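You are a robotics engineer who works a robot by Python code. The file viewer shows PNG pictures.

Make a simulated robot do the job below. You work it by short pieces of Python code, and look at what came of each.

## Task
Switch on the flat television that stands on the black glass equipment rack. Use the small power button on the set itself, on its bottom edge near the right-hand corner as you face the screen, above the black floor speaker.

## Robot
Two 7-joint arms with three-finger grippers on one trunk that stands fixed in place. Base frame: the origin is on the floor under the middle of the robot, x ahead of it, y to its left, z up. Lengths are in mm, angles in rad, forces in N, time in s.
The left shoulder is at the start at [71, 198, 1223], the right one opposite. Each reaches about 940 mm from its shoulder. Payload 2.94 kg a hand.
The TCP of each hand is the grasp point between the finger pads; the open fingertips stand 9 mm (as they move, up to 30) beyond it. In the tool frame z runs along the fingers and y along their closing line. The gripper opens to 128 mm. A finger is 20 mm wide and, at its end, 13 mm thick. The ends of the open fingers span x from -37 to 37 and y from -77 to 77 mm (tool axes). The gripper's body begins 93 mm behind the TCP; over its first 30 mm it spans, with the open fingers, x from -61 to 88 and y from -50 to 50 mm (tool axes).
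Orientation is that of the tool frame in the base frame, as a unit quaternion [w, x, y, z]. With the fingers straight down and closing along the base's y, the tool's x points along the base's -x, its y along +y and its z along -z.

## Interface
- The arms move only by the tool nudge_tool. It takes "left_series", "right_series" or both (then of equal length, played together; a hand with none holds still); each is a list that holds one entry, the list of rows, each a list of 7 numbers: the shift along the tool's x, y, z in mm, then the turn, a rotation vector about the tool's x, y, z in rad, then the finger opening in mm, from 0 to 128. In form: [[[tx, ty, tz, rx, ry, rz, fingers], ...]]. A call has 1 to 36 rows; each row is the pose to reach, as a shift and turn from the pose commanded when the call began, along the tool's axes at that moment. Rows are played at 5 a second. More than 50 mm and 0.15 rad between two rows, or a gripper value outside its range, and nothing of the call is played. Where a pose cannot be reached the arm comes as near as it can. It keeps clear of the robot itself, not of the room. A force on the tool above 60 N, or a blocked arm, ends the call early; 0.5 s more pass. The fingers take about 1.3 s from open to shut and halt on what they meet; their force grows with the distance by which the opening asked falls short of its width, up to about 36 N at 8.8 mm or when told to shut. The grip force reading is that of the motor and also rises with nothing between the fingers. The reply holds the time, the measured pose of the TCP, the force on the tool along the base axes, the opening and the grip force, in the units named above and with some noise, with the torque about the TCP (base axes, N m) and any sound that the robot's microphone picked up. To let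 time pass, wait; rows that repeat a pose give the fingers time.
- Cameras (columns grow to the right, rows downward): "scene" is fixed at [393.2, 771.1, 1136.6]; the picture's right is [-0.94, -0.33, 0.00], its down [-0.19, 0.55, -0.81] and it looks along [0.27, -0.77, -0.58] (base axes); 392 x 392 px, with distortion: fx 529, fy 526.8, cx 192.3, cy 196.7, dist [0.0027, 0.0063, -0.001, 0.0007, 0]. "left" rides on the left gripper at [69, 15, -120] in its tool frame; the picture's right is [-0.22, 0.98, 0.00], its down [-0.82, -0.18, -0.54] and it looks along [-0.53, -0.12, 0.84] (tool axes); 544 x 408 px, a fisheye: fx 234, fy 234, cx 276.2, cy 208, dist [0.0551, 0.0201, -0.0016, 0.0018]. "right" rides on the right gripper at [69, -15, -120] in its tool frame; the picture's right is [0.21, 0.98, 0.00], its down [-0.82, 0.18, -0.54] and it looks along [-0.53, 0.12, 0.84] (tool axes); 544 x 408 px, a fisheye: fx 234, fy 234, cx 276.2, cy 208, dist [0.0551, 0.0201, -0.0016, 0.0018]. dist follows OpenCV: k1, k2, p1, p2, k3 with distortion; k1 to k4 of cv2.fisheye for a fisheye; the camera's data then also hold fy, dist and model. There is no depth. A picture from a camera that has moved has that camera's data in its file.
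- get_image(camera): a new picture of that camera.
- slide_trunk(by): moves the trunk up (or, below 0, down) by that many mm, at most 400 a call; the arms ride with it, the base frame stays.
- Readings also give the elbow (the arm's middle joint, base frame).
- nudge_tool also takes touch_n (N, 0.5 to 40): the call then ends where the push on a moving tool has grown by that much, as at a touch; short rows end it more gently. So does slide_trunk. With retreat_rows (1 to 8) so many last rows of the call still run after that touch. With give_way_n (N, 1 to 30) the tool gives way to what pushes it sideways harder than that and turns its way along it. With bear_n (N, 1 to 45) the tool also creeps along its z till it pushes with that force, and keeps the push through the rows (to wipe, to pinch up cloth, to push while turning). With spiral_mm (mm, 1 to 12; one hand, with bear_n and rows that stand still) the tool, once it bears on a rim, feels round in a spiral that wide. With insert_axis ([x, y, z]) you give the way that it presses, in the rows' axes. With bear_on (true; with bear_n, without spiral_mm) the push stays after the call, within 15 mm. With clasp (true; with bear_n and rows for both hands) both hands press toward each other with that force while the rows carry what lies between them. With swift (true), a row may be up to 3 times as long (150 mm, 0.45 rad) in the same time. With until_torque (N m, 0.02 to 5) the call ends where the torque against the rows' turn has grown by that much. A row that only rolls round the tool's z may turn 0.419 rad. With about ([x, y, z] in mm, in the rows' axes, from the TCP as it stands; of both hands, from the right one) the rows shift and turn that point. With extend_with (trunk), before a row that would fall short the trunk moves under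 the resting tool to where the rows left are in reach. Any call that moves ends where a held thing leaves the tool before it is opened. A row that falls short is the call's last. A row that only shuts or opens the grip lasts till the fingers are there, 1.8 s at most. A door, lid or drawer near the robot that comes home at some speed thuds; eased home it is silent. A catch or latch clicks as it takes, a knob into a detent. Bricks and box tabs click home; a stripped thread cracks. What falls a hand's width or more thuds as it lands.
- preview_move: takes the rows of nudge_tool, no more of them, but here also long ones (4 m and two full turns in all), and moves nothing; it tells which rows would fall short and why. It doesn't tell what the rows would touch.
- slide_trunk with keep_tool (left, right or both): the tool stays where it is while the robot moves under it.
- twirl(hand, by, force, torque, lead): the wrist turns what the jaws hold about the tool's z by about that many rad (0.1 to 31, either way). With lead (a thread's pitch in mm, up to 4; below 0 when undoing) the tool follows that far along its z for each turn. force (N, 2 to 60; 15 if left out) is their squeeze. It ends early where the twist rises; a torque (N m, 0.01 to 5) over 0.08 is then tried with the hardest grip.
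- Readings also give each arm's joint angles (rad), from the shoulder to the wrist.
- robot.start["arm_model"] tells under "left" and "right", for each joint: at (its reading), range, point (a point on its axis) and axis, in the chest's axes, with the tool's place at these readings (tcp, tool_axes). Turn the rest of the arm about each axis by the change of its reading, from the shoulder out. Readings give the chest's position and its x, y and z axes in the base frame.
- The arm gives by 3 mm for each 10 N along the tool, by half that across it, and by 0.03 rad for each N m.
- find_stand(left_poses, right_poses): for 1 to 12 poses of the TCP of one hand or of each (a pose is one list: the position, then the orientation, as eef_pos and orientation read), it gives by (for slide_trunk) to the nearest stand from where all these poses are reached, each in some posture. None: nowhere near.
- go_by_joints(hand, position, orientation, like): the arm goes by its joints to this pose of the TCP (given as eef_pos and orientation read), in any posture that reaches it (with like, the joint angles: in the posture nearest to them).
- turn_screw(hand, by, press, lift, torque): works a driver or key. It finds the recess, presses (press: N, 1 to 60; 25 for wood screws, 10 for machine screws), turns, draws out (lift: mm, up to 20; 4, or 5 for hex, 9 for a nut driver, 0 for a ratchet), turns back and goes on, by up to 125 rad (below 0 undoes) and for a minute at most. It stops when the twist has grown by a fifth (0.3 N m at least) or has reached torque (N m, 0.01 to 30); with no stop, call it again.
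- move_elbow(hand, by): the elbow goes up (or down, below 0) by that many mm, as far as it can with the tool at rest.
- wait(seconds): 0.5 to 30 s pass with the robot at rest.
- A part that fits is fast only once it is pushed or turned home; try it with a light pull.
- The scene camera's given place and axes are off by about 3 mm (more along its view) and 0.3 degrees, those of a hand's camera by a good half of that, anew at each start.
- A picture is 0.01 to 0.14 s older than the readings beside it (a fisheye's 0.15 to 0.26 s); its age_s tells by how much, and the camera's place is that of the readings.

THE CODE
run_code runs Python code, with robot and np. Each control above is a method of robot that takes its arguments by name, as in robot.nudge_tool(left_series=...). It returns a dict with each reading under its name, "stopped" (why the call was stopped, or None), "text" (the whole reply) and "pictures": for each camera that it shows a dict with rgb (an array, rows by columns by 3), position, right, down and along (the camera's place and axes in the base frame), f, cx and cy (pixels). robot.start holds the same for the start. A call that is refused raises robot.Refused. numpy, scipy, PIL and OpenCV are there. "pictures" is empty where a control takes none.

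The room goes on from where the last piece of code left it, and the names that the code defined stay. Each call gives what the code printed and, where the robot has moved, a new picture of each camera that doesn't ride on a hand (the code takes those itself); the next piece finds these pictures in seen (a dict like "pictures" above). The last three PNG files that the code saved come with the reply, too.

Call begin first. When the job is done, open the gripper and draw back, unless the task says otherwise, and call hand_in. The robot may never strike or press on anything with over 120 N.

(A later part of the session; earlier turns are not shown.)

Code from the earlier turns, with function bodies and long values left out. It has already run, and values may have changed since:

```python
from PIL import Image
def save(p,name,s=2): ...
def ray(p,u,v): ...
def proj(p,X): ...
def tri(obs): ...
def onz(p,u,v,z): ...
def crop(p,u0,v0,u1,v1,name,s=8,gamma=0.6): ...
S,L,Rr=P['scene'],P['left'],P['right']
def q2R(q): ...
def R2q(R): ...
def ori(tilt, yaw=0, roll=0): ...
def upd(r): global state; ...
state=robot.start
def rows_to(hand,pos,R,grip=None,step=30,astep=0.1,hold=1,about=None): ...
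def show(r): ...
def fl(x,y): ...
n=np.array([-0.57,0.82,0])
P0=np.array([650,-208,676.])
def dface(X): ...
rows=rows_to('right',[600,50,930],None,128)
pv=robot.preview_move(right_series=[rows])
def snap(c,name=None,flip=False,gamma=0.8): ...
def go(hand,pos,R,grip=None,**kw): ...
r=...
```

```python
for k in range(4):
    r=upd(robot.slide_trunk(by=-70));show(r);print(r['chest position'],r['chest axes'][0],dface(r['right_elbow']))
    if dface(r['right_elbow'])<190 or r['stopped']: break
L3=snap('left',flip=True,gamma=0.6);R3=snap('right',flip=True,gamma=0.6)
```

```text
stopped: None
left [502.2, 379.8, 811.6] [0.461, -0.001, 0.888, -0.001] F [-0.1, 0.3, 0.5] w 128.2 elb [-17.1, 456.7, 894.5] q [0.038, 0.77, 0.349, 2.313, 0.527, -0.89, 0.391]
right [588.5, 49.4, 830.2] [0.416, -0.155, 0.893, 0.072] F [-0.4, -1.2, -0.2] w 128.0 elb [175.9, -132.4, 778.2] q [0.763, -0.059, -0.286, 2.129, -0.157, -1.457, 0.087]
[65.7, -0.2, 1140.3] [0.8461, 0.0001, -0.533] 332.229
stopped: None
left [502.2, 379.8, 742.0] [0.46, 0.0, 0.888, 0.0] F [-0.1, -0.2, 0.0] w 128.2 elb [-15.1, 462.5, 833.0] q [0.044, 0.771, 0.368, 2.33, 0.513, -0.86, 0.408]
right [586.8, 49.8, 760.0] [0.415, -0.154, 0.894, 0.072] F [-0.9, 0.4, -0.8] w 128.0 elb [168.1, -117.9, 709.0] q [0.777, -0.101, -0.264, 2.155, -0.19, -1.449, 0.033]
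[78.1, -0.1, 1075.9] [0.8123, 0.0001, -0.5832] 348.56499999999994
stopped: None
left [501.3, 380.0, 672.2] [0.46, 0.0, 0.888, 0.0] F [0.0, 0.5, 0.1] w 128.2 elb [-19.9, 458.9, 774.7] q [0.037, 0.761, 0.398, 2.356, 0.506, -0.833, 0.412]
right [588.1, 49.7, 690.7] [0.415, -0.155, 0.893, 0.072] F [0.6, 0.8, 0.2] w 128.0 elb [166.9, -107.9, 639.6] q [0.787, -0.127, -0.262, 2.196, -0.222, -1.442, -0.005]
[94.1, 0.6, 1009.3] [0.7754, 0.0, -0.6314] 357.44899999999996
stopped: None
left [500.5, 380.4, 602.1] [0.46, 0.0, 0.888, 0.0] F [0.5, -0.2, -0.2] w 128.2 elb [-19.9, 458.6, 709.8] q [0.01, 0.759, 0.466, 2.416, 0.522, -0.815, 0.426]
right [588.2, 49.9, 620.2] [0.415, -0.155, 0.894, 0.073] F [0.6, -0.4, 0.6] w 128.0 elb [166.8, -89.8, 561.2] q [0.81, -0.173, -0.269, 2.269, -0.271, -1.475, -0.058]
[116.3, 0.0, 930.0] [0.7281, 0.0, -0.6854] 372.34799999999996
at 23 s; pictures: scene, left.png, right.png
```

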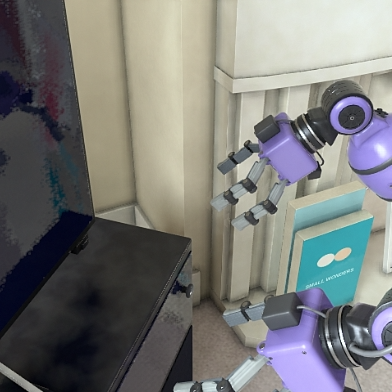

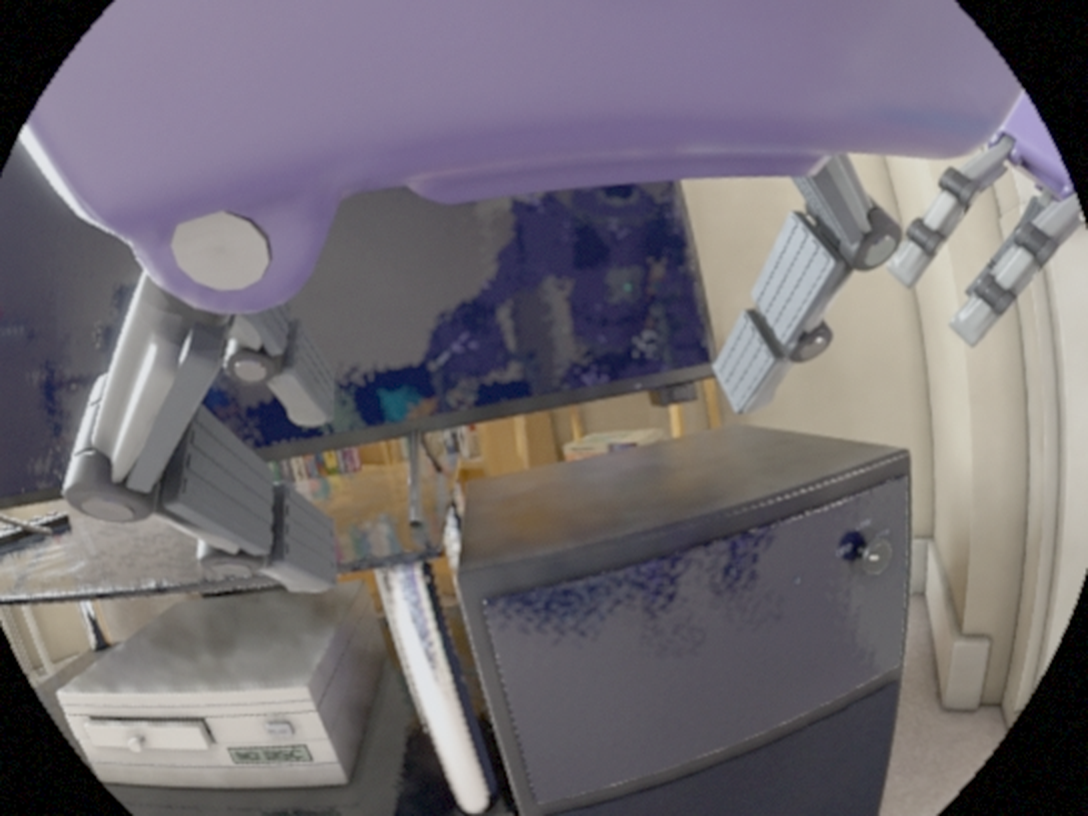

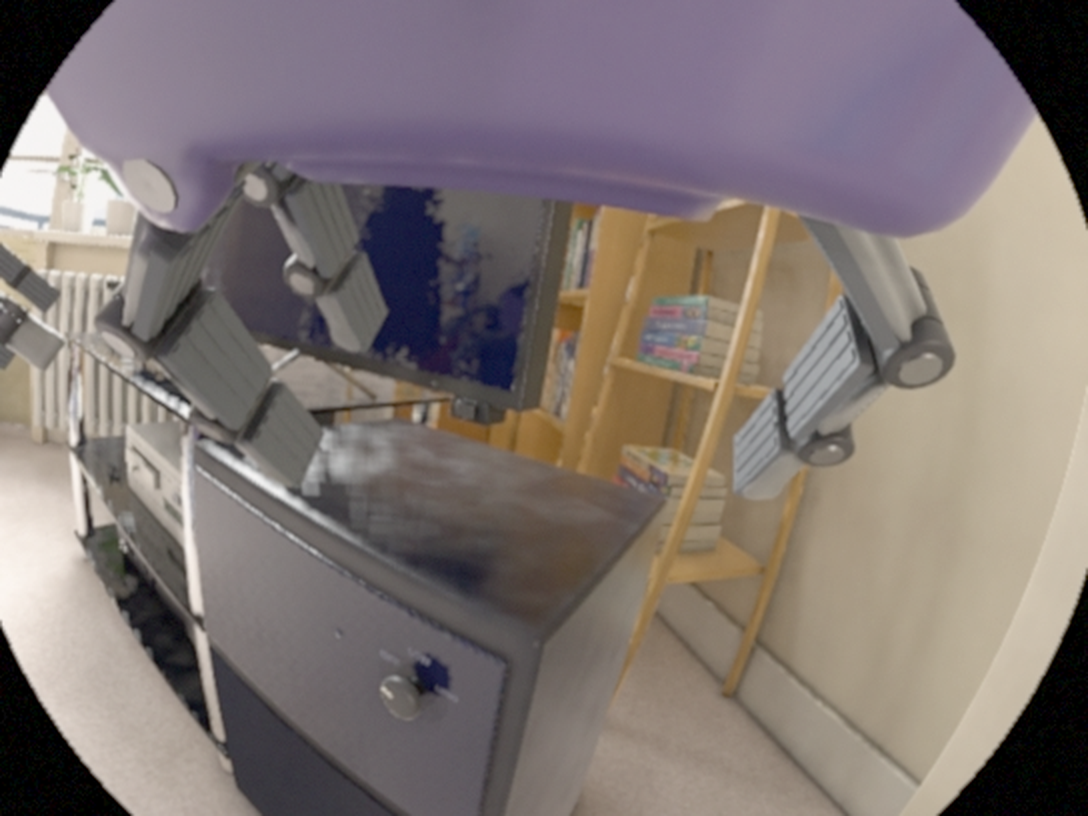

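```python
r=go('right',[590,0,620],ori(40,30),128);show(r);print(dface(r['right_elbow']))
r=go('left',[600,230,620],ori(30,0),128);show(r)
r=go('left',[715,215,600],ori(30,0),128,step=20);show(r)
robot.wait(seconds=0.5)
L4=snap('left',flip=True,gamma=0.6);R4=snap('right',flip=True,gamma=0.6)
def cropX(p,X,name,hw=40,hh=30,s=12,gamma=0.5,flip=False):
    u,v=proj(p,X)[0];u0=int(max(0,u-hw));v0=int(max(0,v-hh))
    a=p['rgb'][v0:v0+2*hh,u0:u0+2*hw]
    a=((a/255.)**gamma*255).astype(np.uint8)
    if flip:a=a[::-1,::-1]
    Image.fromarray(a).resize((a.shape[1]*s,a.shape[0]*s),Image.BICUBIC).save(name)
    print(name,'origin',u0,v0,'size',a.shape,'proj',u,v)
    if flip: return lambda x,y:(u0+a.shape[1]-x/s-0.5,v0+a.shape[0]-y/s-0.5)
    return lambda x,y:(u0+x/s-0.5,v0+y/s-0.5)
B=np.array([777,210,570.])
fL4=cropX(L4,B,'a.png',flip=True)
```

```text
stopped: None
left [501.8, 379.9, 601.9] [0.46, 0.0, 0.888, 0.0] F [-0.4, 0.8, 0.2] w 128.2 elb [-19.9, 459.9, 709.9] q [0.01, 0.759, 0.464, 2.414, 0.52, -0.815, 0.424]
right [588.7, -1.9, 618.4] [0.407, -0.236, 0.875, 0.109] F [-0.6, 0.6, 0.1] w 128.0 elb [182.4, -144.7, 550.7] q [0.815, -0.024, -0.084, 2.337, 0.101, -1.531, -0.229]
318.438
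stopped: None
left [600.0, 231.4, 621.7] [0.501, 0.0, 0.865, 0.002] F [0.4, -0.6, 0.2] w 128.2 elb [126.2, 375.4, 592.0] q [0.543, 0.569, 0.037, 2.423, 0.052, -1.178, 0.513]
right [588.6, -1.9, 618.4] [0.407, -0.236, 0.875, 0.109] F [0.0, -0.7, -0.1] w 128.0 elb [182.4, -144.7, 550.7] q [0.815, -0.024, -0.084, 2.337, 0.101, -1.531, -0.229]
stopped: None
left [714.0, 211.0, 598.5] [0.502, 0.002, 0.865, -0.003] F [0.2, 0.2, -0.3] w 128.2 elb [223.7, 344.7, 586.9] q [0.82, 0.546, -0.024, 2.08, 0.061, -1.1, 0.482]
right [588.8, -2.1, 618.3] [0.407, -0.236, 0.875, 0.109] F [-1.1, 0.3, 0.2] w 128.0 elb [182.4, -144.7, 550.7] q [0.815, -0.024, -0.084, 2.337, 0.101, -1.531, -0.229]
a.png origin 236 133 size (60, 80, 3) proj 276.75073970518554 163.70887746221808
at 28 s; pictures: scene, left.png, right.png, a.png
```

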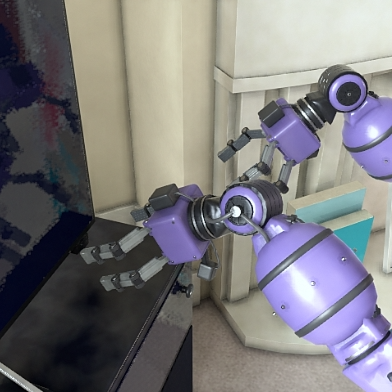

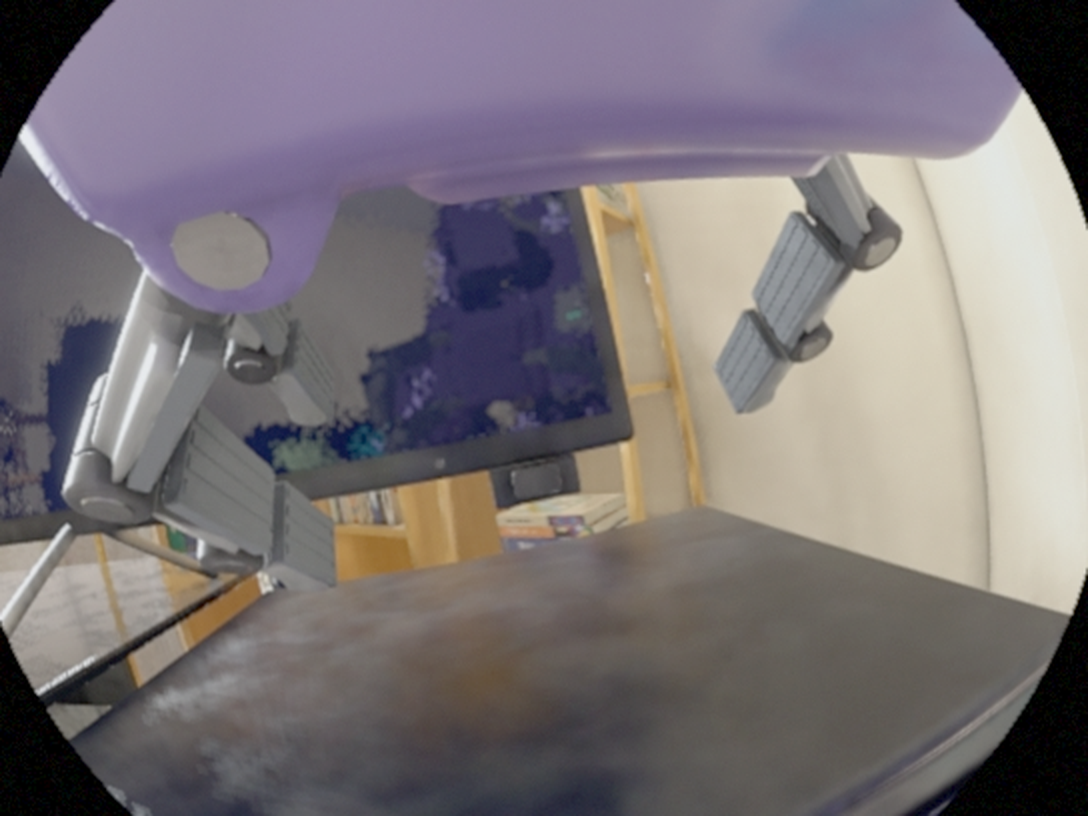

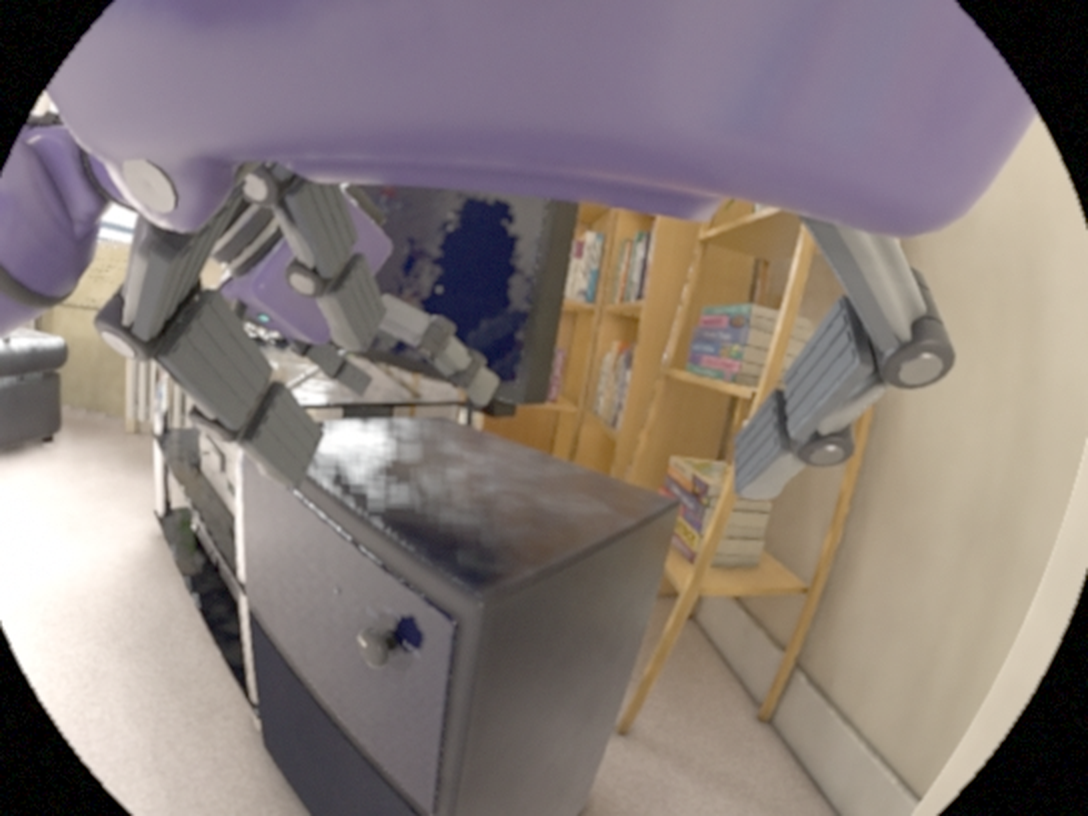

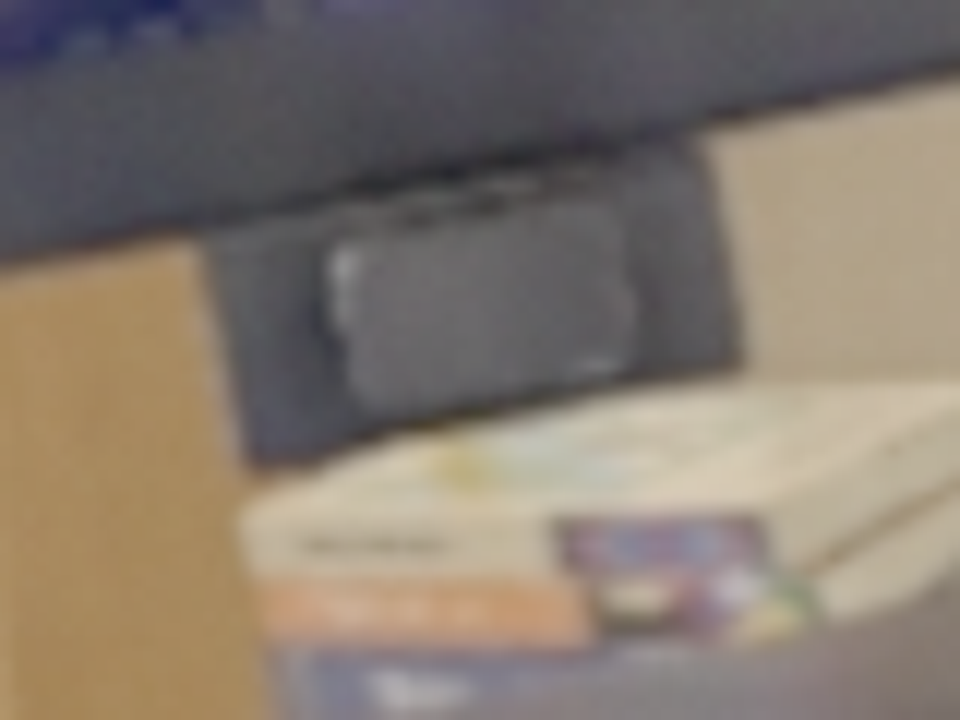

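```python
print(tri([(L4,*fL4(487,305)),(S,84.8,243.9)]))
r=go('left',[715,290,605],ori(30,-15),128,step=20);show(r)
robot.wait(seconds=0.5)
L5=robot.get_image(camera='left')['pictures']['left']
fL5=cropX(L5,B,'a.png',flip=True)
R5=robot.get_image(camera='right')['pictures']['right']
fR5=cropX(R5,B,'c.png',flip=True,hw=30,hh=22,s=16)
r=go('left',[715,200,670],ori(40,12),128,step=20);show(r)
robot.wait(seconds=0.5)
L6=robot.get_image(camera='left')['pictures']['left']
fL6=cropX(L6,B,'b.png',flip=True)
```

```text
(array([776.71089472, 209.15157686, 571.35309703]), [1.8090926556990456, 1.8090926556989786])
stopped: None
left [714.3, 290.5, 603.6] [0.495, 0.11, 0.86, -0.066] F [0.2, -0.9, -0.4] w 128.2 elb [202.3, 459.0, 663.4] q [0.684, 0.906, 0.087, 1.97, 0.651, -0.782, 0.237]
right [588.7, -1.9, 618.2] [0.407, -0.236, 0.875, 0.109] F [0.4, 0.6, -0.3] w 128.0 elb [180.7, -146.6, 549.7] q [0.815, -0.024, -0.084, 2.337, 0.101, -1.532, -0.227]
a.png origin 177 145 size (60, 80, 3) proj 217.17706704547024 175.22312077736584
c.png origin 276 182 size (44, 60, 3) proj 306.82316791972397 204.8473104764122
stopped: None
left [716.4, 200.6, 671.4] [0.418, -0.096, 0.902, 0.044] F [-0.5, 0.4, 0.9] w 128.2 elb [332.1, 341.1, 624.2] q [1.114, 0.623, -0.129, 2.124, 0.07, -1.667, 0.705]
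right [588.6, -1.7, 618.3] [0.407, -0.236, 0.875, 0.109] F [0.2, 0.0, -0.5] w 128.0 elb [180.7, -146.6, 549.7] q [0.815, -0.024, -0.084, 2.337, 0.101, -1.532, -0.227]
b.png origin 224 77 size (60, 80, 3) proj 264.5427055509809 107.56901891571634
at 32 s; pictures: scene, a.png, c.png, b.png
```

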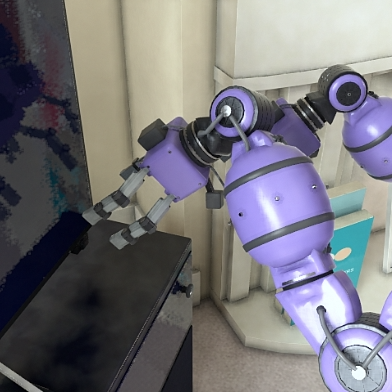

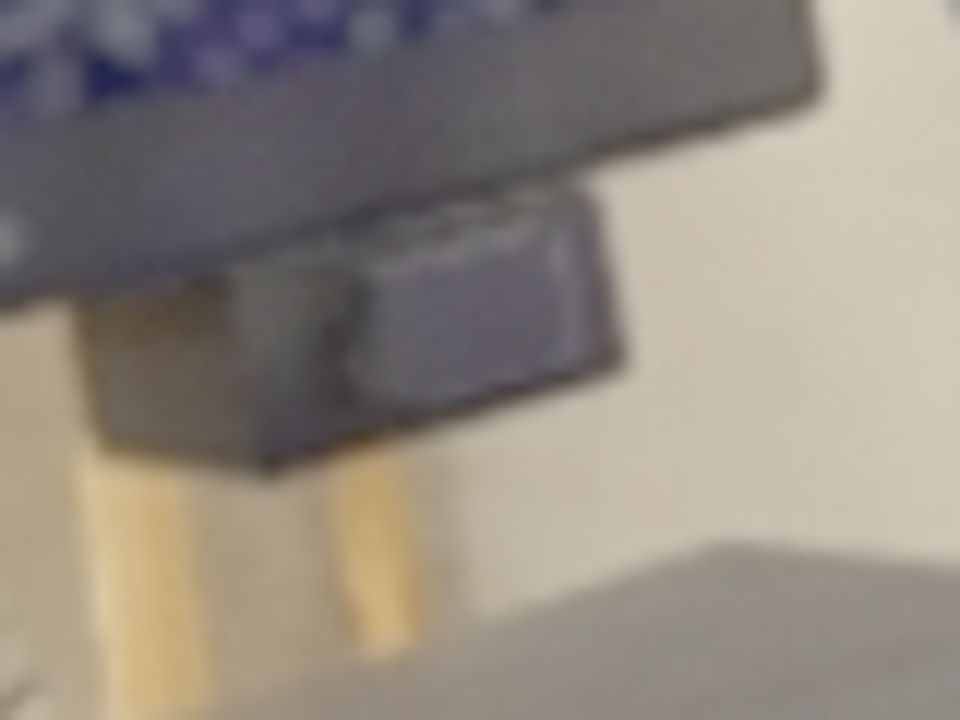

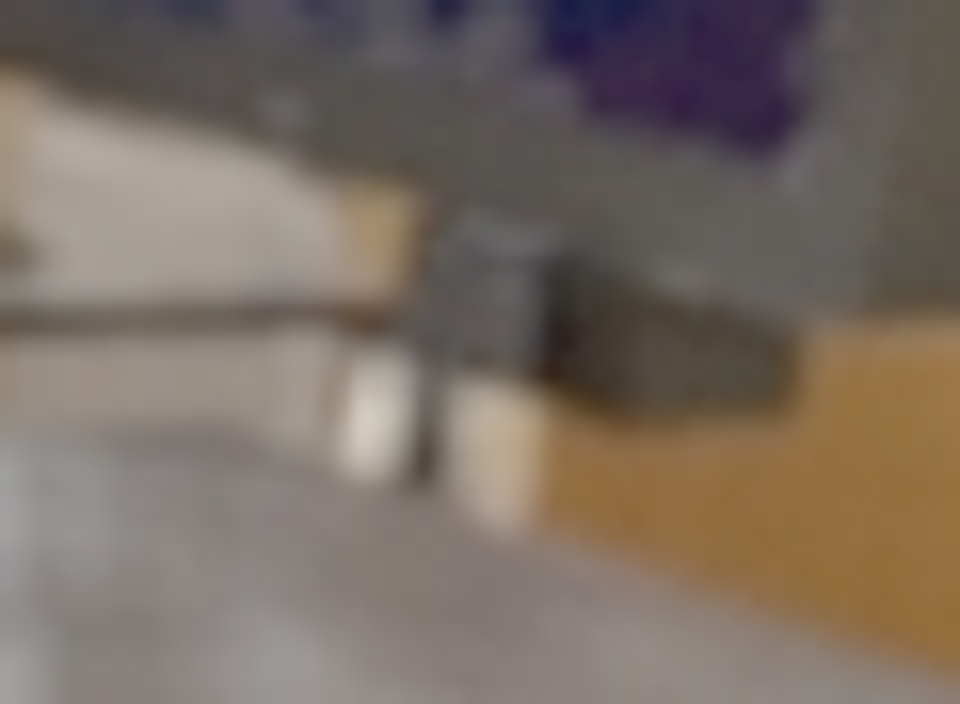

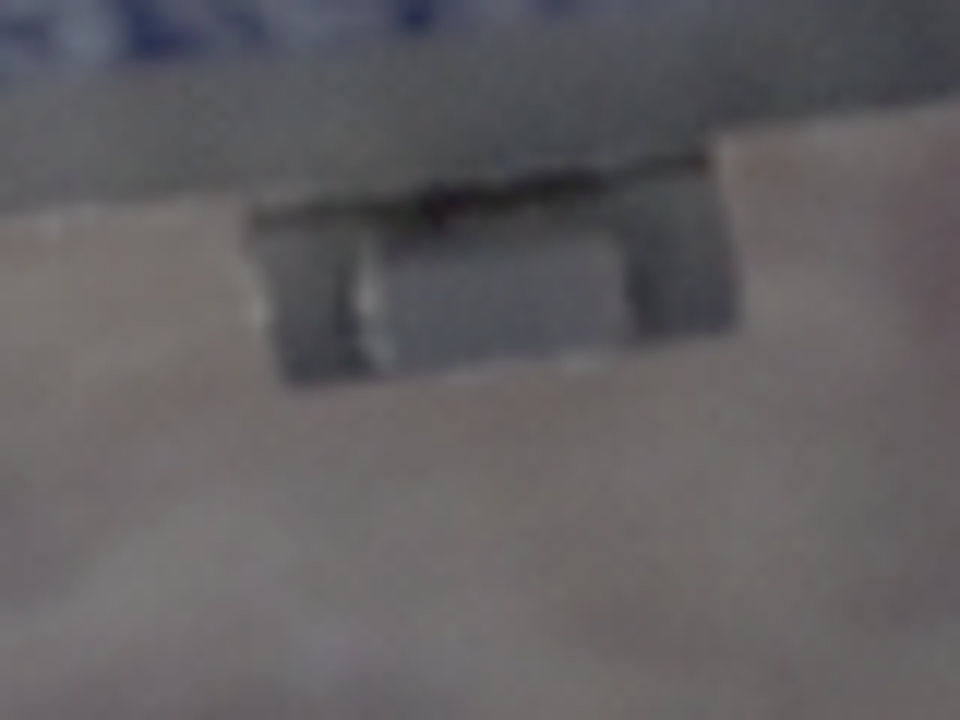

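```python
obs=[(L4,*fL4(487,305)),(L5,*fL5(475,322)),(L6,*fL6(500,298))]
print('btn L',tri(obs))
print('btn all',tri(obs+[(S,84.8,243.9),(R5,*fR5(485,305))]))
print('hous BL',tri([(L4,*fL4(250,478)),(L5,*fL5(268,478)),(L6,*fL6(287,390))]))
print('hous BR',tri([(L4,*fL4(748,372)),(L5,*fL5(627,367)),(L6,*fL6(742,328))]))
print('btn TL',tri([(L4,*fL4(335,245)),(L5,*fL5(368,272)),(L6,*fL6(365,245))]))
print('btn BR',tri([(L4,*fL4(637,365)),(L5,*fL5(585,360)),(L6,*fL6(635,350))]))
print('tvcorner',tri([(L4,*fl(633,438)),(L5,*fL5(825,98)),(S,95,220)]))
print('led',tri([(L4,*fl(439,463)),(L5,*fL5(3,243)),(R5,*fR5(283,110))]))
for uv in [(95,220),(40.5,289),(0,339)]: print(onz(S,*uv,580))
```

```text
btn L (array([780.25023135, 207.22270629, 572.05946397]), [0.3405206910241779, 0.354993168464505, 0.2463398362924236])
btn all (array([778.19315734, 208.19890044, 572.1064648 ]), [0.5709910058019936, 0.12546909929290276, 1.7763619529611205, 3.2959537736889373, 1.2702060252351848])
hous BL (array([784.81364717, 226.77948214, 562.53743872]), [0.46315754651975777, 0.34382669447352515, 0.17769416036549465])
hous BR (array([785.53949182, 188.10826086, 562.89162632]), [0.5814575624703052, 0.4409916469397386, 0.1641616062731422])
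btn TL (array([779.81959928, 217.25763358, 578.5990449 ]), [0.4996318052478336, 0.5284530402883908, 0.3822312810846551])
btn BR (array([779.55091292, 197.08598397, 565.97966947]), [0.5278495230108107, 0.29942631032098505, 0.2686192340060776])
tvcorner (array([783.18115333, 160.49014178, 581.95657964]), [0.9096378107139445, 1.0019392428128888, 0.6759446889503834])
led (array([780.94369983, 248.39826336, 587.58037842]), [0.10170502967918087, 0.525704057065955, 0.46438799602823605])
[783.90454989 159.23618866 580.        ]
[781.70902085 330.60657039 580.        ]
[781.7031702  426.80638182 580.        ]
at 32 s; pictures: none, as the robot has not moved
```

```python
B=np.array([779.3,207.5,572.])
r=go('right',[540,-70,620],ori(40,15),128);show(r);print(dface(r['right_elbow']))
r=go('left',[620,260,700],ori(20,0),128);show(r)
for sgn in (1,-1):
    rows=[[0,0,0,0,0,sgn*np.pi*k/22,128] for k in range(1,23)]
    print(sgn,robot.preview_move(left_series=[rows])['text'])
```

```text
PREVIEW: right hand would fall short: row 3, 4 (row 3: joint 4 at its end (1 is at the shoulder); short by 9.0 mm and 0.035 rad; another posture of the arm reaches the last pose; with extend_with the robot looks for a place from which the rows are in reach)
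Traceback (most recent call last):
  File "code17", line 3, in <module>
    r=go('right',[540,-70,620],ori(40,15),128);show(r);print(dface(r['right_elbow']))
                                               ~~~~^^^
  File "code6", line 19, in show
    print('stopped:',r.get('stopped'))
                     ^^^^^
AttributeError: 'NoneType' object has no attribute 'get'
at 32 s; pictures: scene
```

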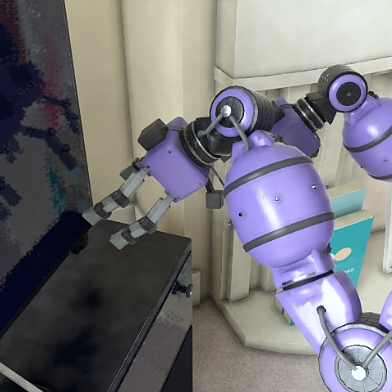

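```python
r=go('right',[570,-50,595],ori(40,15),128)
if r: show(r);print(dface(r['right_elbow']))
r=go('left',[640,260,680],ori(20,0),128)
if r: show(r)
for sgn in (1,-1):
    rows=[[0,0,0,0,0,sgn*np.pi*k/22,128] for k in range(1,23)]
    print(sgn,robot.preview_move(left_series=[rows])['text'])
```

```text
stopped: None
left [716.6, 200.6, 671.2] [0.419, -0.094, 0.902, 0.043] F [0.6, 0.6, 0.8] w 128.2 elb [332.6, 338.3, 625.9] q [1.112, 0.625, -0.127, 2.124, 0.072, -1.662, 0.702]
right [570.0, -49.3, 595.5] [0.419, -0.119, 0.898, 0.056] F [0.0, -0.1, 0.2] w 128.0 elb [140.8, -182.8, 545.8] q [0.681, 0.052, -0.166, 2.396, -0.094, -1.436, 0.035]
310.90799999999996
stopped: None
left [638.6, 262.3, 681.0] [0.576, 0.002, 0.818, 0.001] F [0.1, -0.1, 0.4] w 128.2 elb [151.3, 427.9, 625.5] q [0.569, 0.744, 0.093, 2.386, 0.066, -1.025, 0.654]
right [570.4, -50.3, 594.8] [0.419, -0.118, 0.899, 0.055] F [-0.4, 0.7, -0.4] w 128.0 elb [140.8, -182.8, 545.8] q [0.681, 0.052, -0.168, 2.395, -0.094, -1.435, 0.035]
1 every row is in reach
-1 every row is in reach
at 36 s; pictures: scene
```

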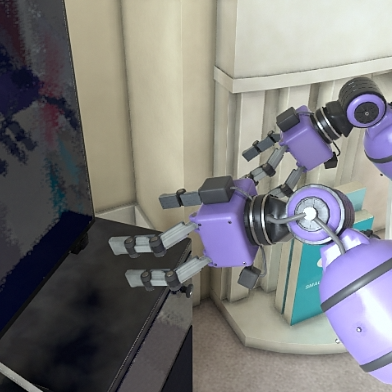

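```python
rows=[[0,0,0,0,0,np.pi*k/22,128] for k in range(1,23)]
r=upd(robot.nudge_tool(left_series=[rows+[rows[-1]]]));show(r)
Rp=ori(18,0,180);print(Rp.as_matrix().round(3))
TIP=np.array([10,-70.5,9.])   # upper edge of the single finger's end, tool axes
def tip(st=None):
    st=st or state
    return np.array(st['left_eef_pos'])+q2R(st['left_orientation']).apply(TIP)
def tcp_for(T,R=None): return np.array(T,float)-(R or Rp).apply(TIP)
print(tip(),tcp_for(B))
rows=rows_to('left',tcp_for(B+[8,0,0]),Rp,128);print(robot.preview_move(left_series=[rows])['text'])
L7=snap('left',gamma=0.6)
```

```text
stopped: None
left [639.7, 259.5, 679.0] [-0.003, 0.819, -0.002, 0.573] F [-0.1, 0.0, -0.6] w 128.2 elb [271.3, 538.6, 878.6] q [0.967, 1.611, -0.721, 2.41, -0.201, -1.11, -1.388]
right [570.4, -50.2, 594.9] [0.419, -0.118, 0.899, 0.055] F [-0.8, 0.7, 0.3] w 128.0 elb [138.1, -181.4, 543.4] q [0.686, 0.051, -0.168, 2.4, -0.096, -1.442, 0.035]
[[ 0.309  0.     0.951]
 [ 0.    -1.     0.   ]
 [ 0.951  0.    -0.309]]
[651.57087117 329.95458426 685.81791567] [767.65032141 137.         565.27058779]
every row is in reach
at 41 s; pictures: scene, left.png
```

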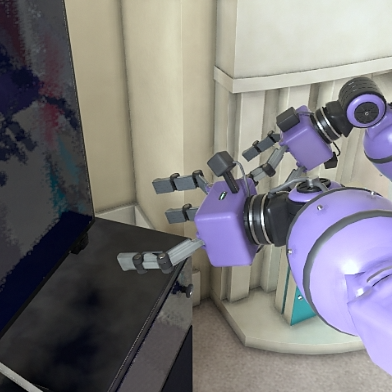

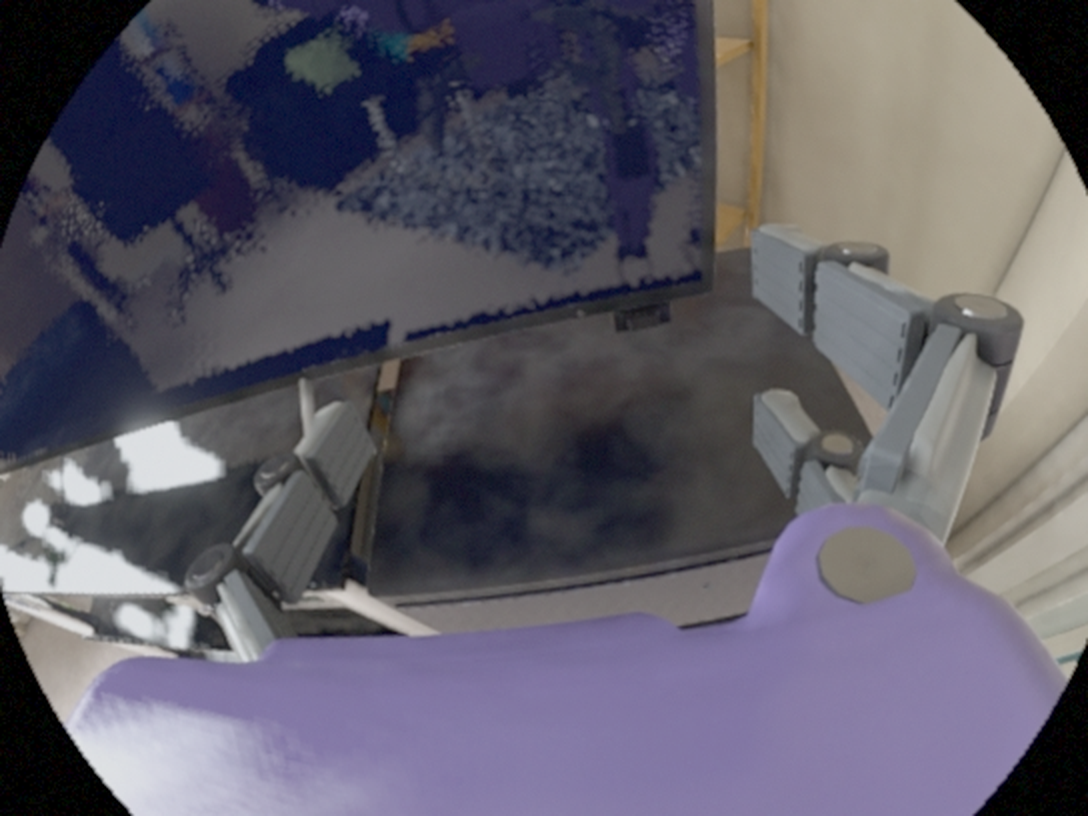

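```python
r=go('left',tcp_for(B+[-70,0,30]),Rp,128,step=20);show(r)
r=go('left',tcp_for(B+[-40,0,1]),Rp,128,step=10,hold=2);show(r);print(tip())
from PIL import ImageDraw
def overlay(p,name,center,hw=50,hh=38,s=10,gamma=0.55,draw=True):
    u,v=proj(p,center)[0];u0=int(max(0,u-hw));v0=int(max(0,v-hh))
    a=p['rgb'][v0:v0+2*hh,u0:u0+2*hw];a=((a/255.)**gamma*255).astype(np.uint8)
    im=Image.fromarray(a).resize((a.shape[1]*s,a.shape[0]*s),Image.BICUBIC);d=ImageDraw.Draw(im)
    T=np.array(state['left_eef_pos']);R=q2R(state['left_orientation'])
    f=T+R.apply([[10,-64,9],[10,-77,9],[-10,-77,9],[-10,-64,9]])
    b=B+np.array([[0,10,6],[0,-10,6],[0,-10,-6],[0,10,-6]])
    if draw:
      for pts,c in [(f,'red'),(b,'lime')]:
        q=(proj(p,pts)-[u0,v0]+0.5)*s;d.line([tuple(x) for x in q]+[tuple(q[0])],fill=c,width=1)
    im.save(name)
    return lambda x,y:(u0+x/s-0.5,v0+y/s-0.5)
robot.wait(seconds=0.5)
L8=snap('left',gamma=0.6);S8=robot.get_image(camera='scene')['pictures']['scene']
fL8=overlay(L8,'a.png',(tip()+B)/2);fS8=overlay(S8,'b.png',(tip()+B)/2,hw=35,hh=28,s=14)
```

```text
stopped: None
left [696.6, 137.8, 597.0] [0.003, 0.809, 0.001, 0.588] F [0.2, -0.2, 0.8] w 128.2 elb [333.1, 444.3, 715.2] q [1.166, 1.059, -0.911, 2.105, -0.382, -1.211, -1.599]
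right [570.4, -50.4, 594.9] [0.419, -0.118, 0.899, 0.055] F [0.5, -0.7, -0.2] w 128.0 elb [137.5, -182.3, 543.7] q [0.681, 0.052, -0.168, 2.393, -0.096, -1.431, 0.035]
stopped: None
left [728.6, 137.2, 566.8] [-0.001, 0.81, -0.001, 0.587] F [0.4, 0.0, 1.0] w 128.2 elb [345.7, 430.8, 705.5] q [1.201, 1.012, -0.935, 1.955, -0.405, -1.127, -1.571]
right [570.3, -50.2, 595.2] [0.419, -0.119, 0.898, 0.056] F [-1.2, 0.1, -0.1] w 128.0 elb [137.4, -181.3, 543.6] q [0.684, 0.052, -0.168, 2.398, -0.096, -1.438, 0.035]
[740.29738206 207.67580823 573.69794948]
at 45 s; pictures: scene, left.png, a.png, b.png
```

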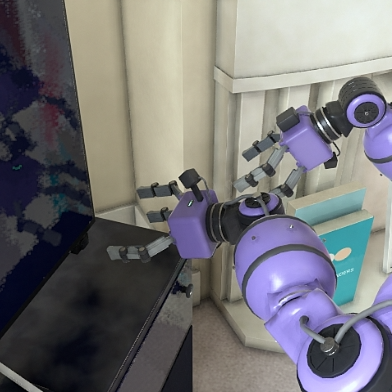

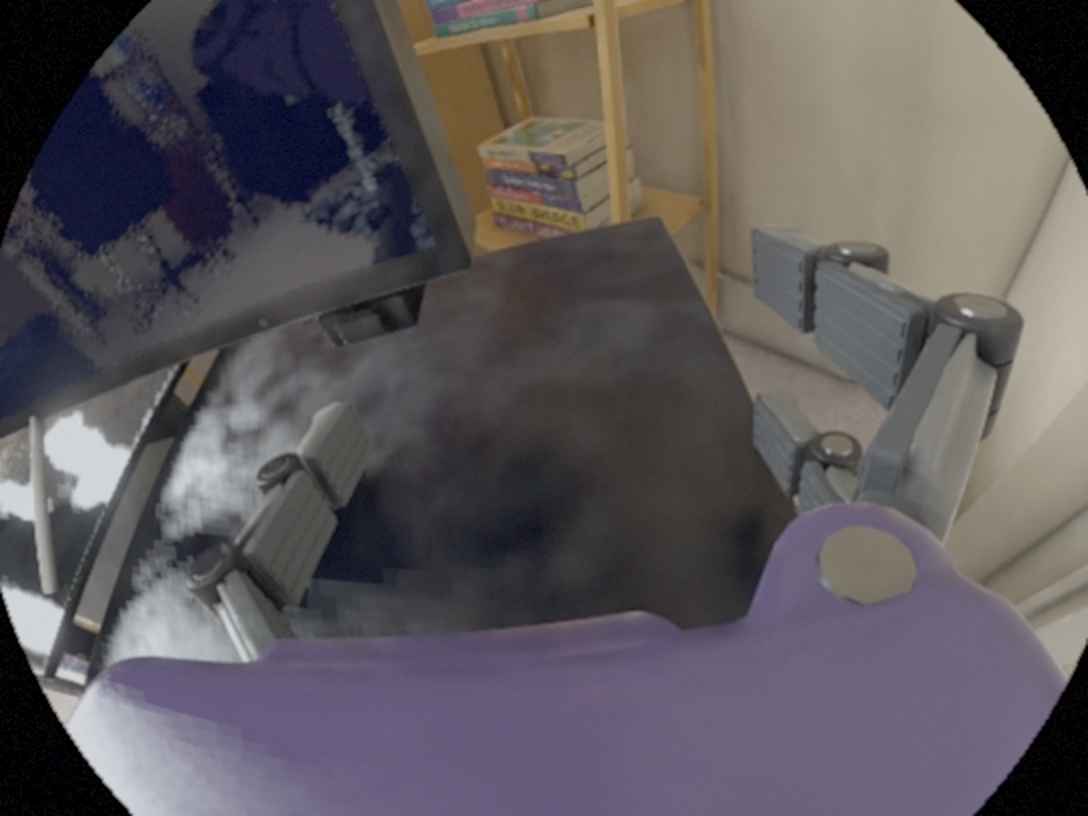

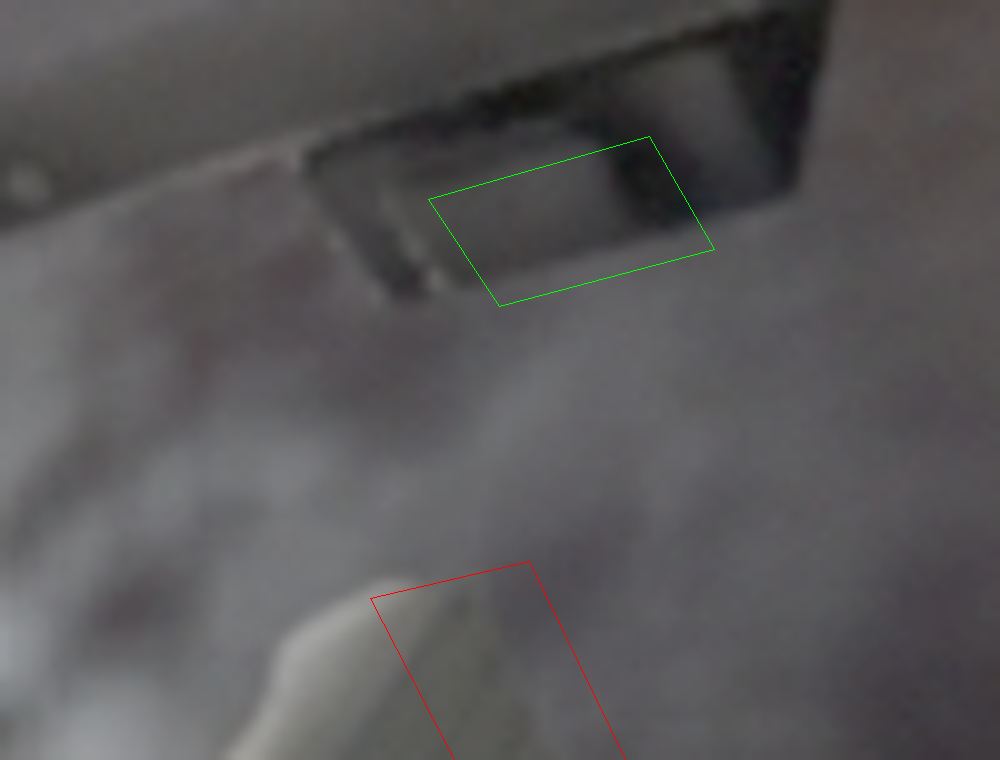

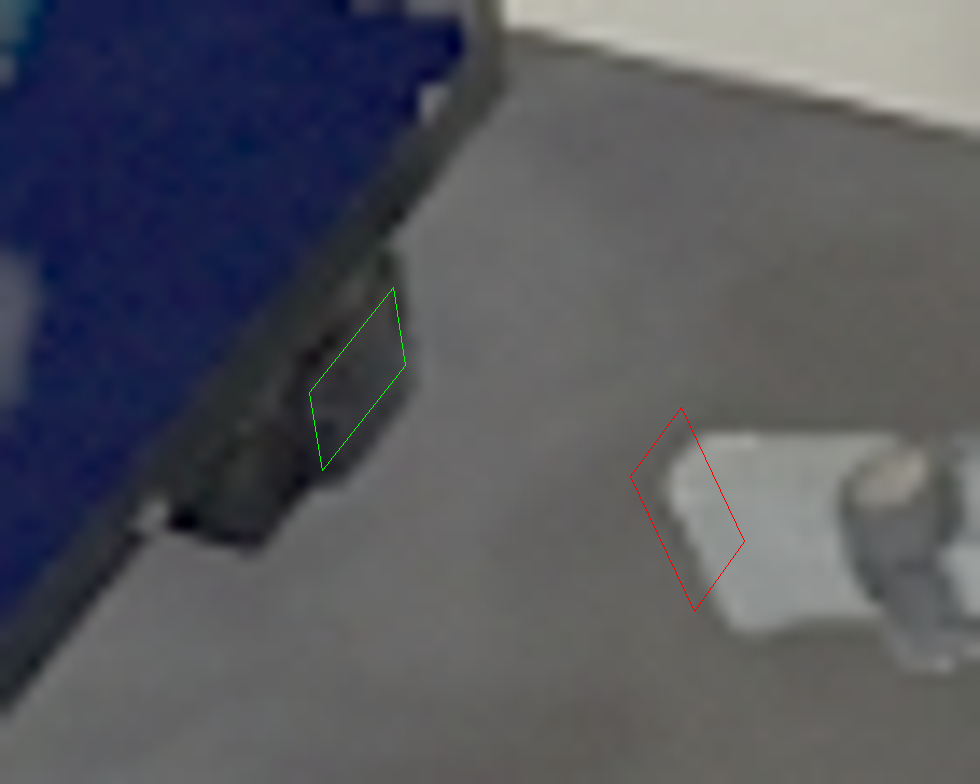

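```python
r=go('left',tcp_for(B+[-10,2,1.5]),Rp,128,step=5,hold=2,touch_n=4);show(r);print(tip())
robot.wait(seconds=0.5)
L9=snap('left',gamma=0.6);S9=robot.get_image(camera='scene')['pictures']['scene']
fL9=overlay(L9,'a.png',(tip()+B)/2,draw=False);fS9=overlay(S9,'b.png',(tip()+B)/2,hw=35,hh=28,s=14,draw=False)
```

```text
stopped: None
left [757.6, 138.8, 565.0] [0.0, 0.807, 0.001, 0.59] F [0.0, -0.4, -0.1] w 128.2 elb [356.9, 419.7, 706.8] q [1.241, 0.99, -0.927, 1.869, -0.387, -1.07, -1.571]
right [570.3, -50.2, 595.0] [0.419, -0.118, 0.899, 0.055] F [0.3, -0.3, -0.4] w 128.0 elb [137.4, -181.3, 543.6] q [0.684, 0.052, -0.168, 2.396, -0.096, -1.438, 0.035]
[769.09550508 209.32663631 571.71542503]
at 48 s; pictures: scene, left.png, a.png, b.png
```

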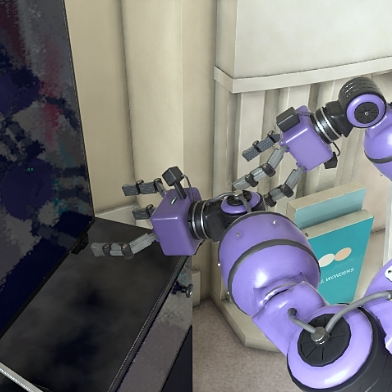

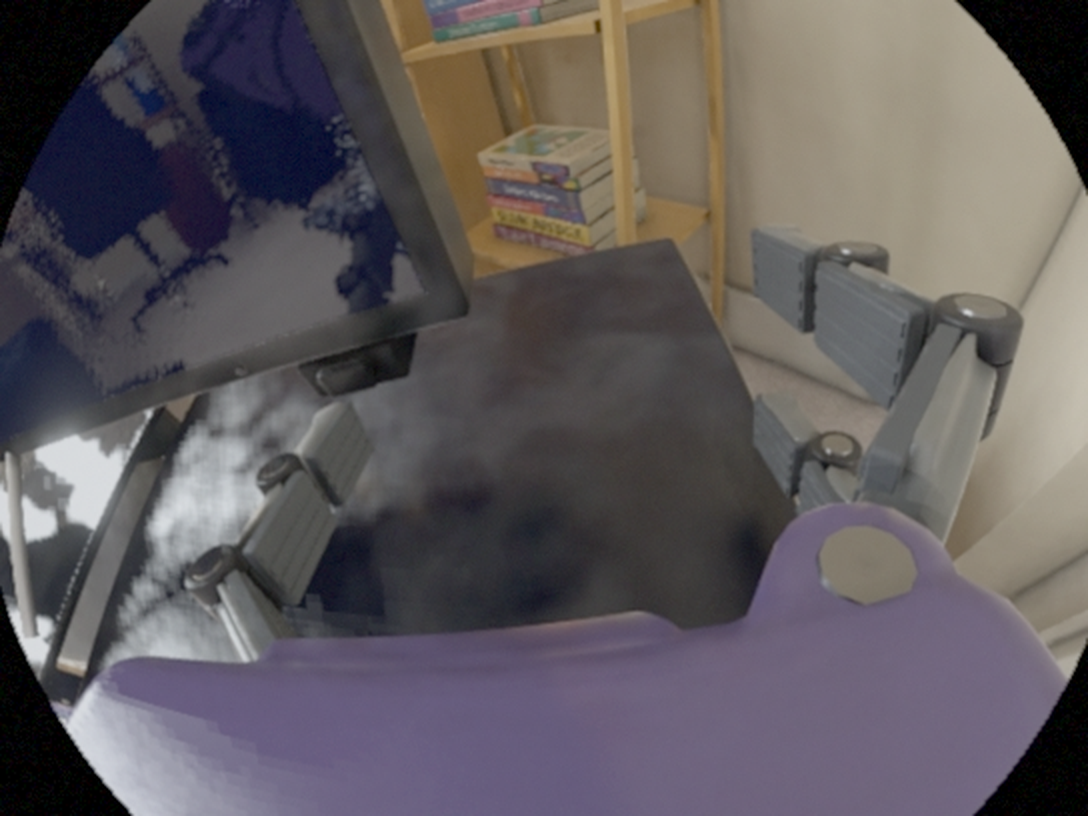

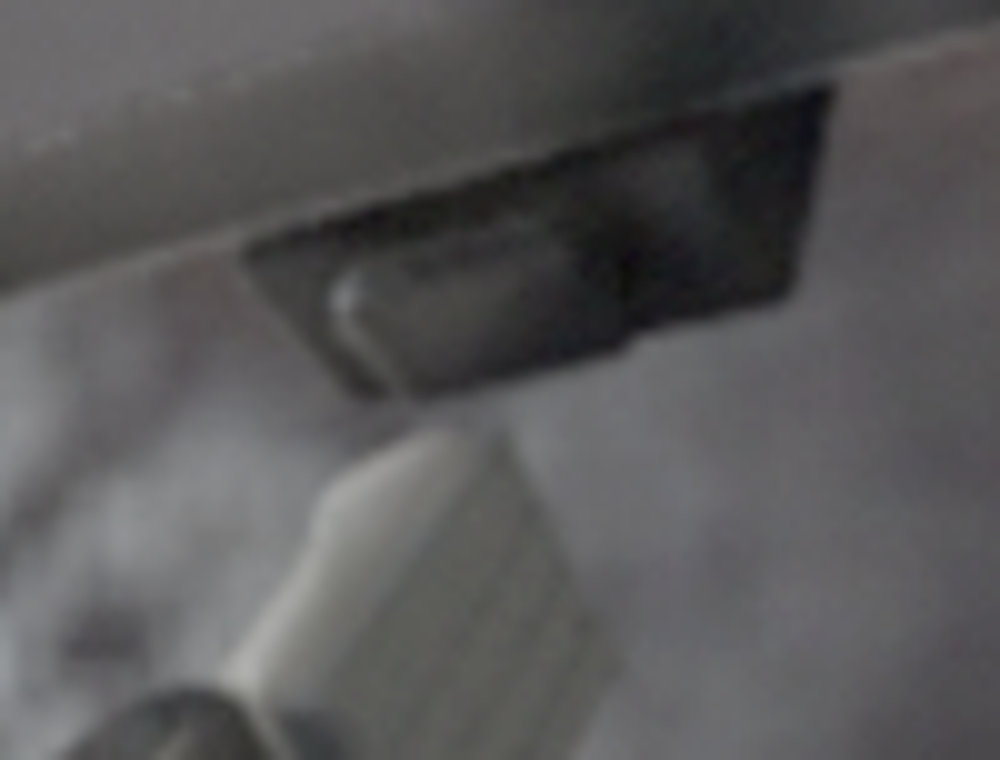

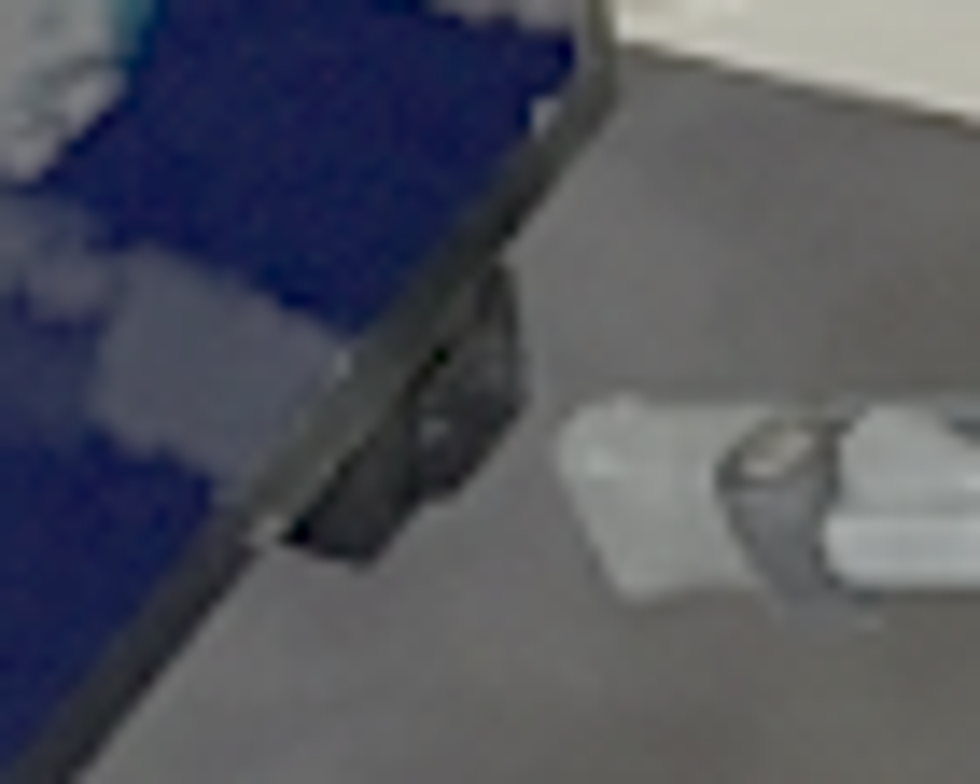

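```python
R0=q2R(state['left_orientation'])
def tl(v): return list(map(float,R0.inv().apply(np.array(v,float))))
fw=[tl([2,0,0.8]),tl([4,0,1.5]),tl([6,0,1.5])]+[tl([x,0,1.5]) for x in np.arange(7,21.1,1.0)]
rows=[v+[0,0,0,128] for v in fw]
rows+= [tl([21-8,0,1.5])+[0,0,0,128],tl([21-18,0,1.5])+[0,0,0,128]]
r=upd(robot.nudge_tool(left_series=[rows],touch_n=6,retreat_rows=2));print(r['text']);print(tip())
robot.wait(seconds=2)
L10=snap('left',gamma=0.7)
```

```text
time_s: 52.4
left_eef_pos: [753.5, 138.4, 569.9]
left_orientation: [-0.001, 0.807, 0.002, 0.59]
left_wrist_force: [0.3, 0.6, -0.1]
left_torque: [0.0, -0.01, 0.03]
left_width: 128.2
left_grip_force: 0.0
left_joint angles: [1.236, 0.99, -0.922, 1.883, -0.386, -1.086, -1.578]
left_elbow: [356.3, 420.6, 707.5]
right_eef_pos: [570.4, -50.2, 594.9]
right_orientation: [0.419, -0.118, 0.899, 0.055]
right_wrist_force: [-0.5, -0.5, -0.5]
right_torque: [0.03, -0.02, 0.0]
right_width: 128.0
right_grip_force: 0.1
right_joint angles: [0.684, 0.052, -0.168, 2.396, -0.096, -1.438, 0.035]
right_elbow: [137.4, -181.3, 543.6]
left joints allow a turn about the tool's z of: [2.443, -4.538]
a touch in row 15; it went on from row 19
trunk travel left (down, up): [-136.0, 411.0]
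chest position: [116.8, -0.7, 929.4]
chest axes: [[0.7275, 0.0, -0.6861], [0.0, 1.0, 0.0], [0.6861, 0.0, 0.7275]]
heard: click
[764.7982987  208.9555769  576.64603694]
at 54 s; pictures: scene, left.png
```

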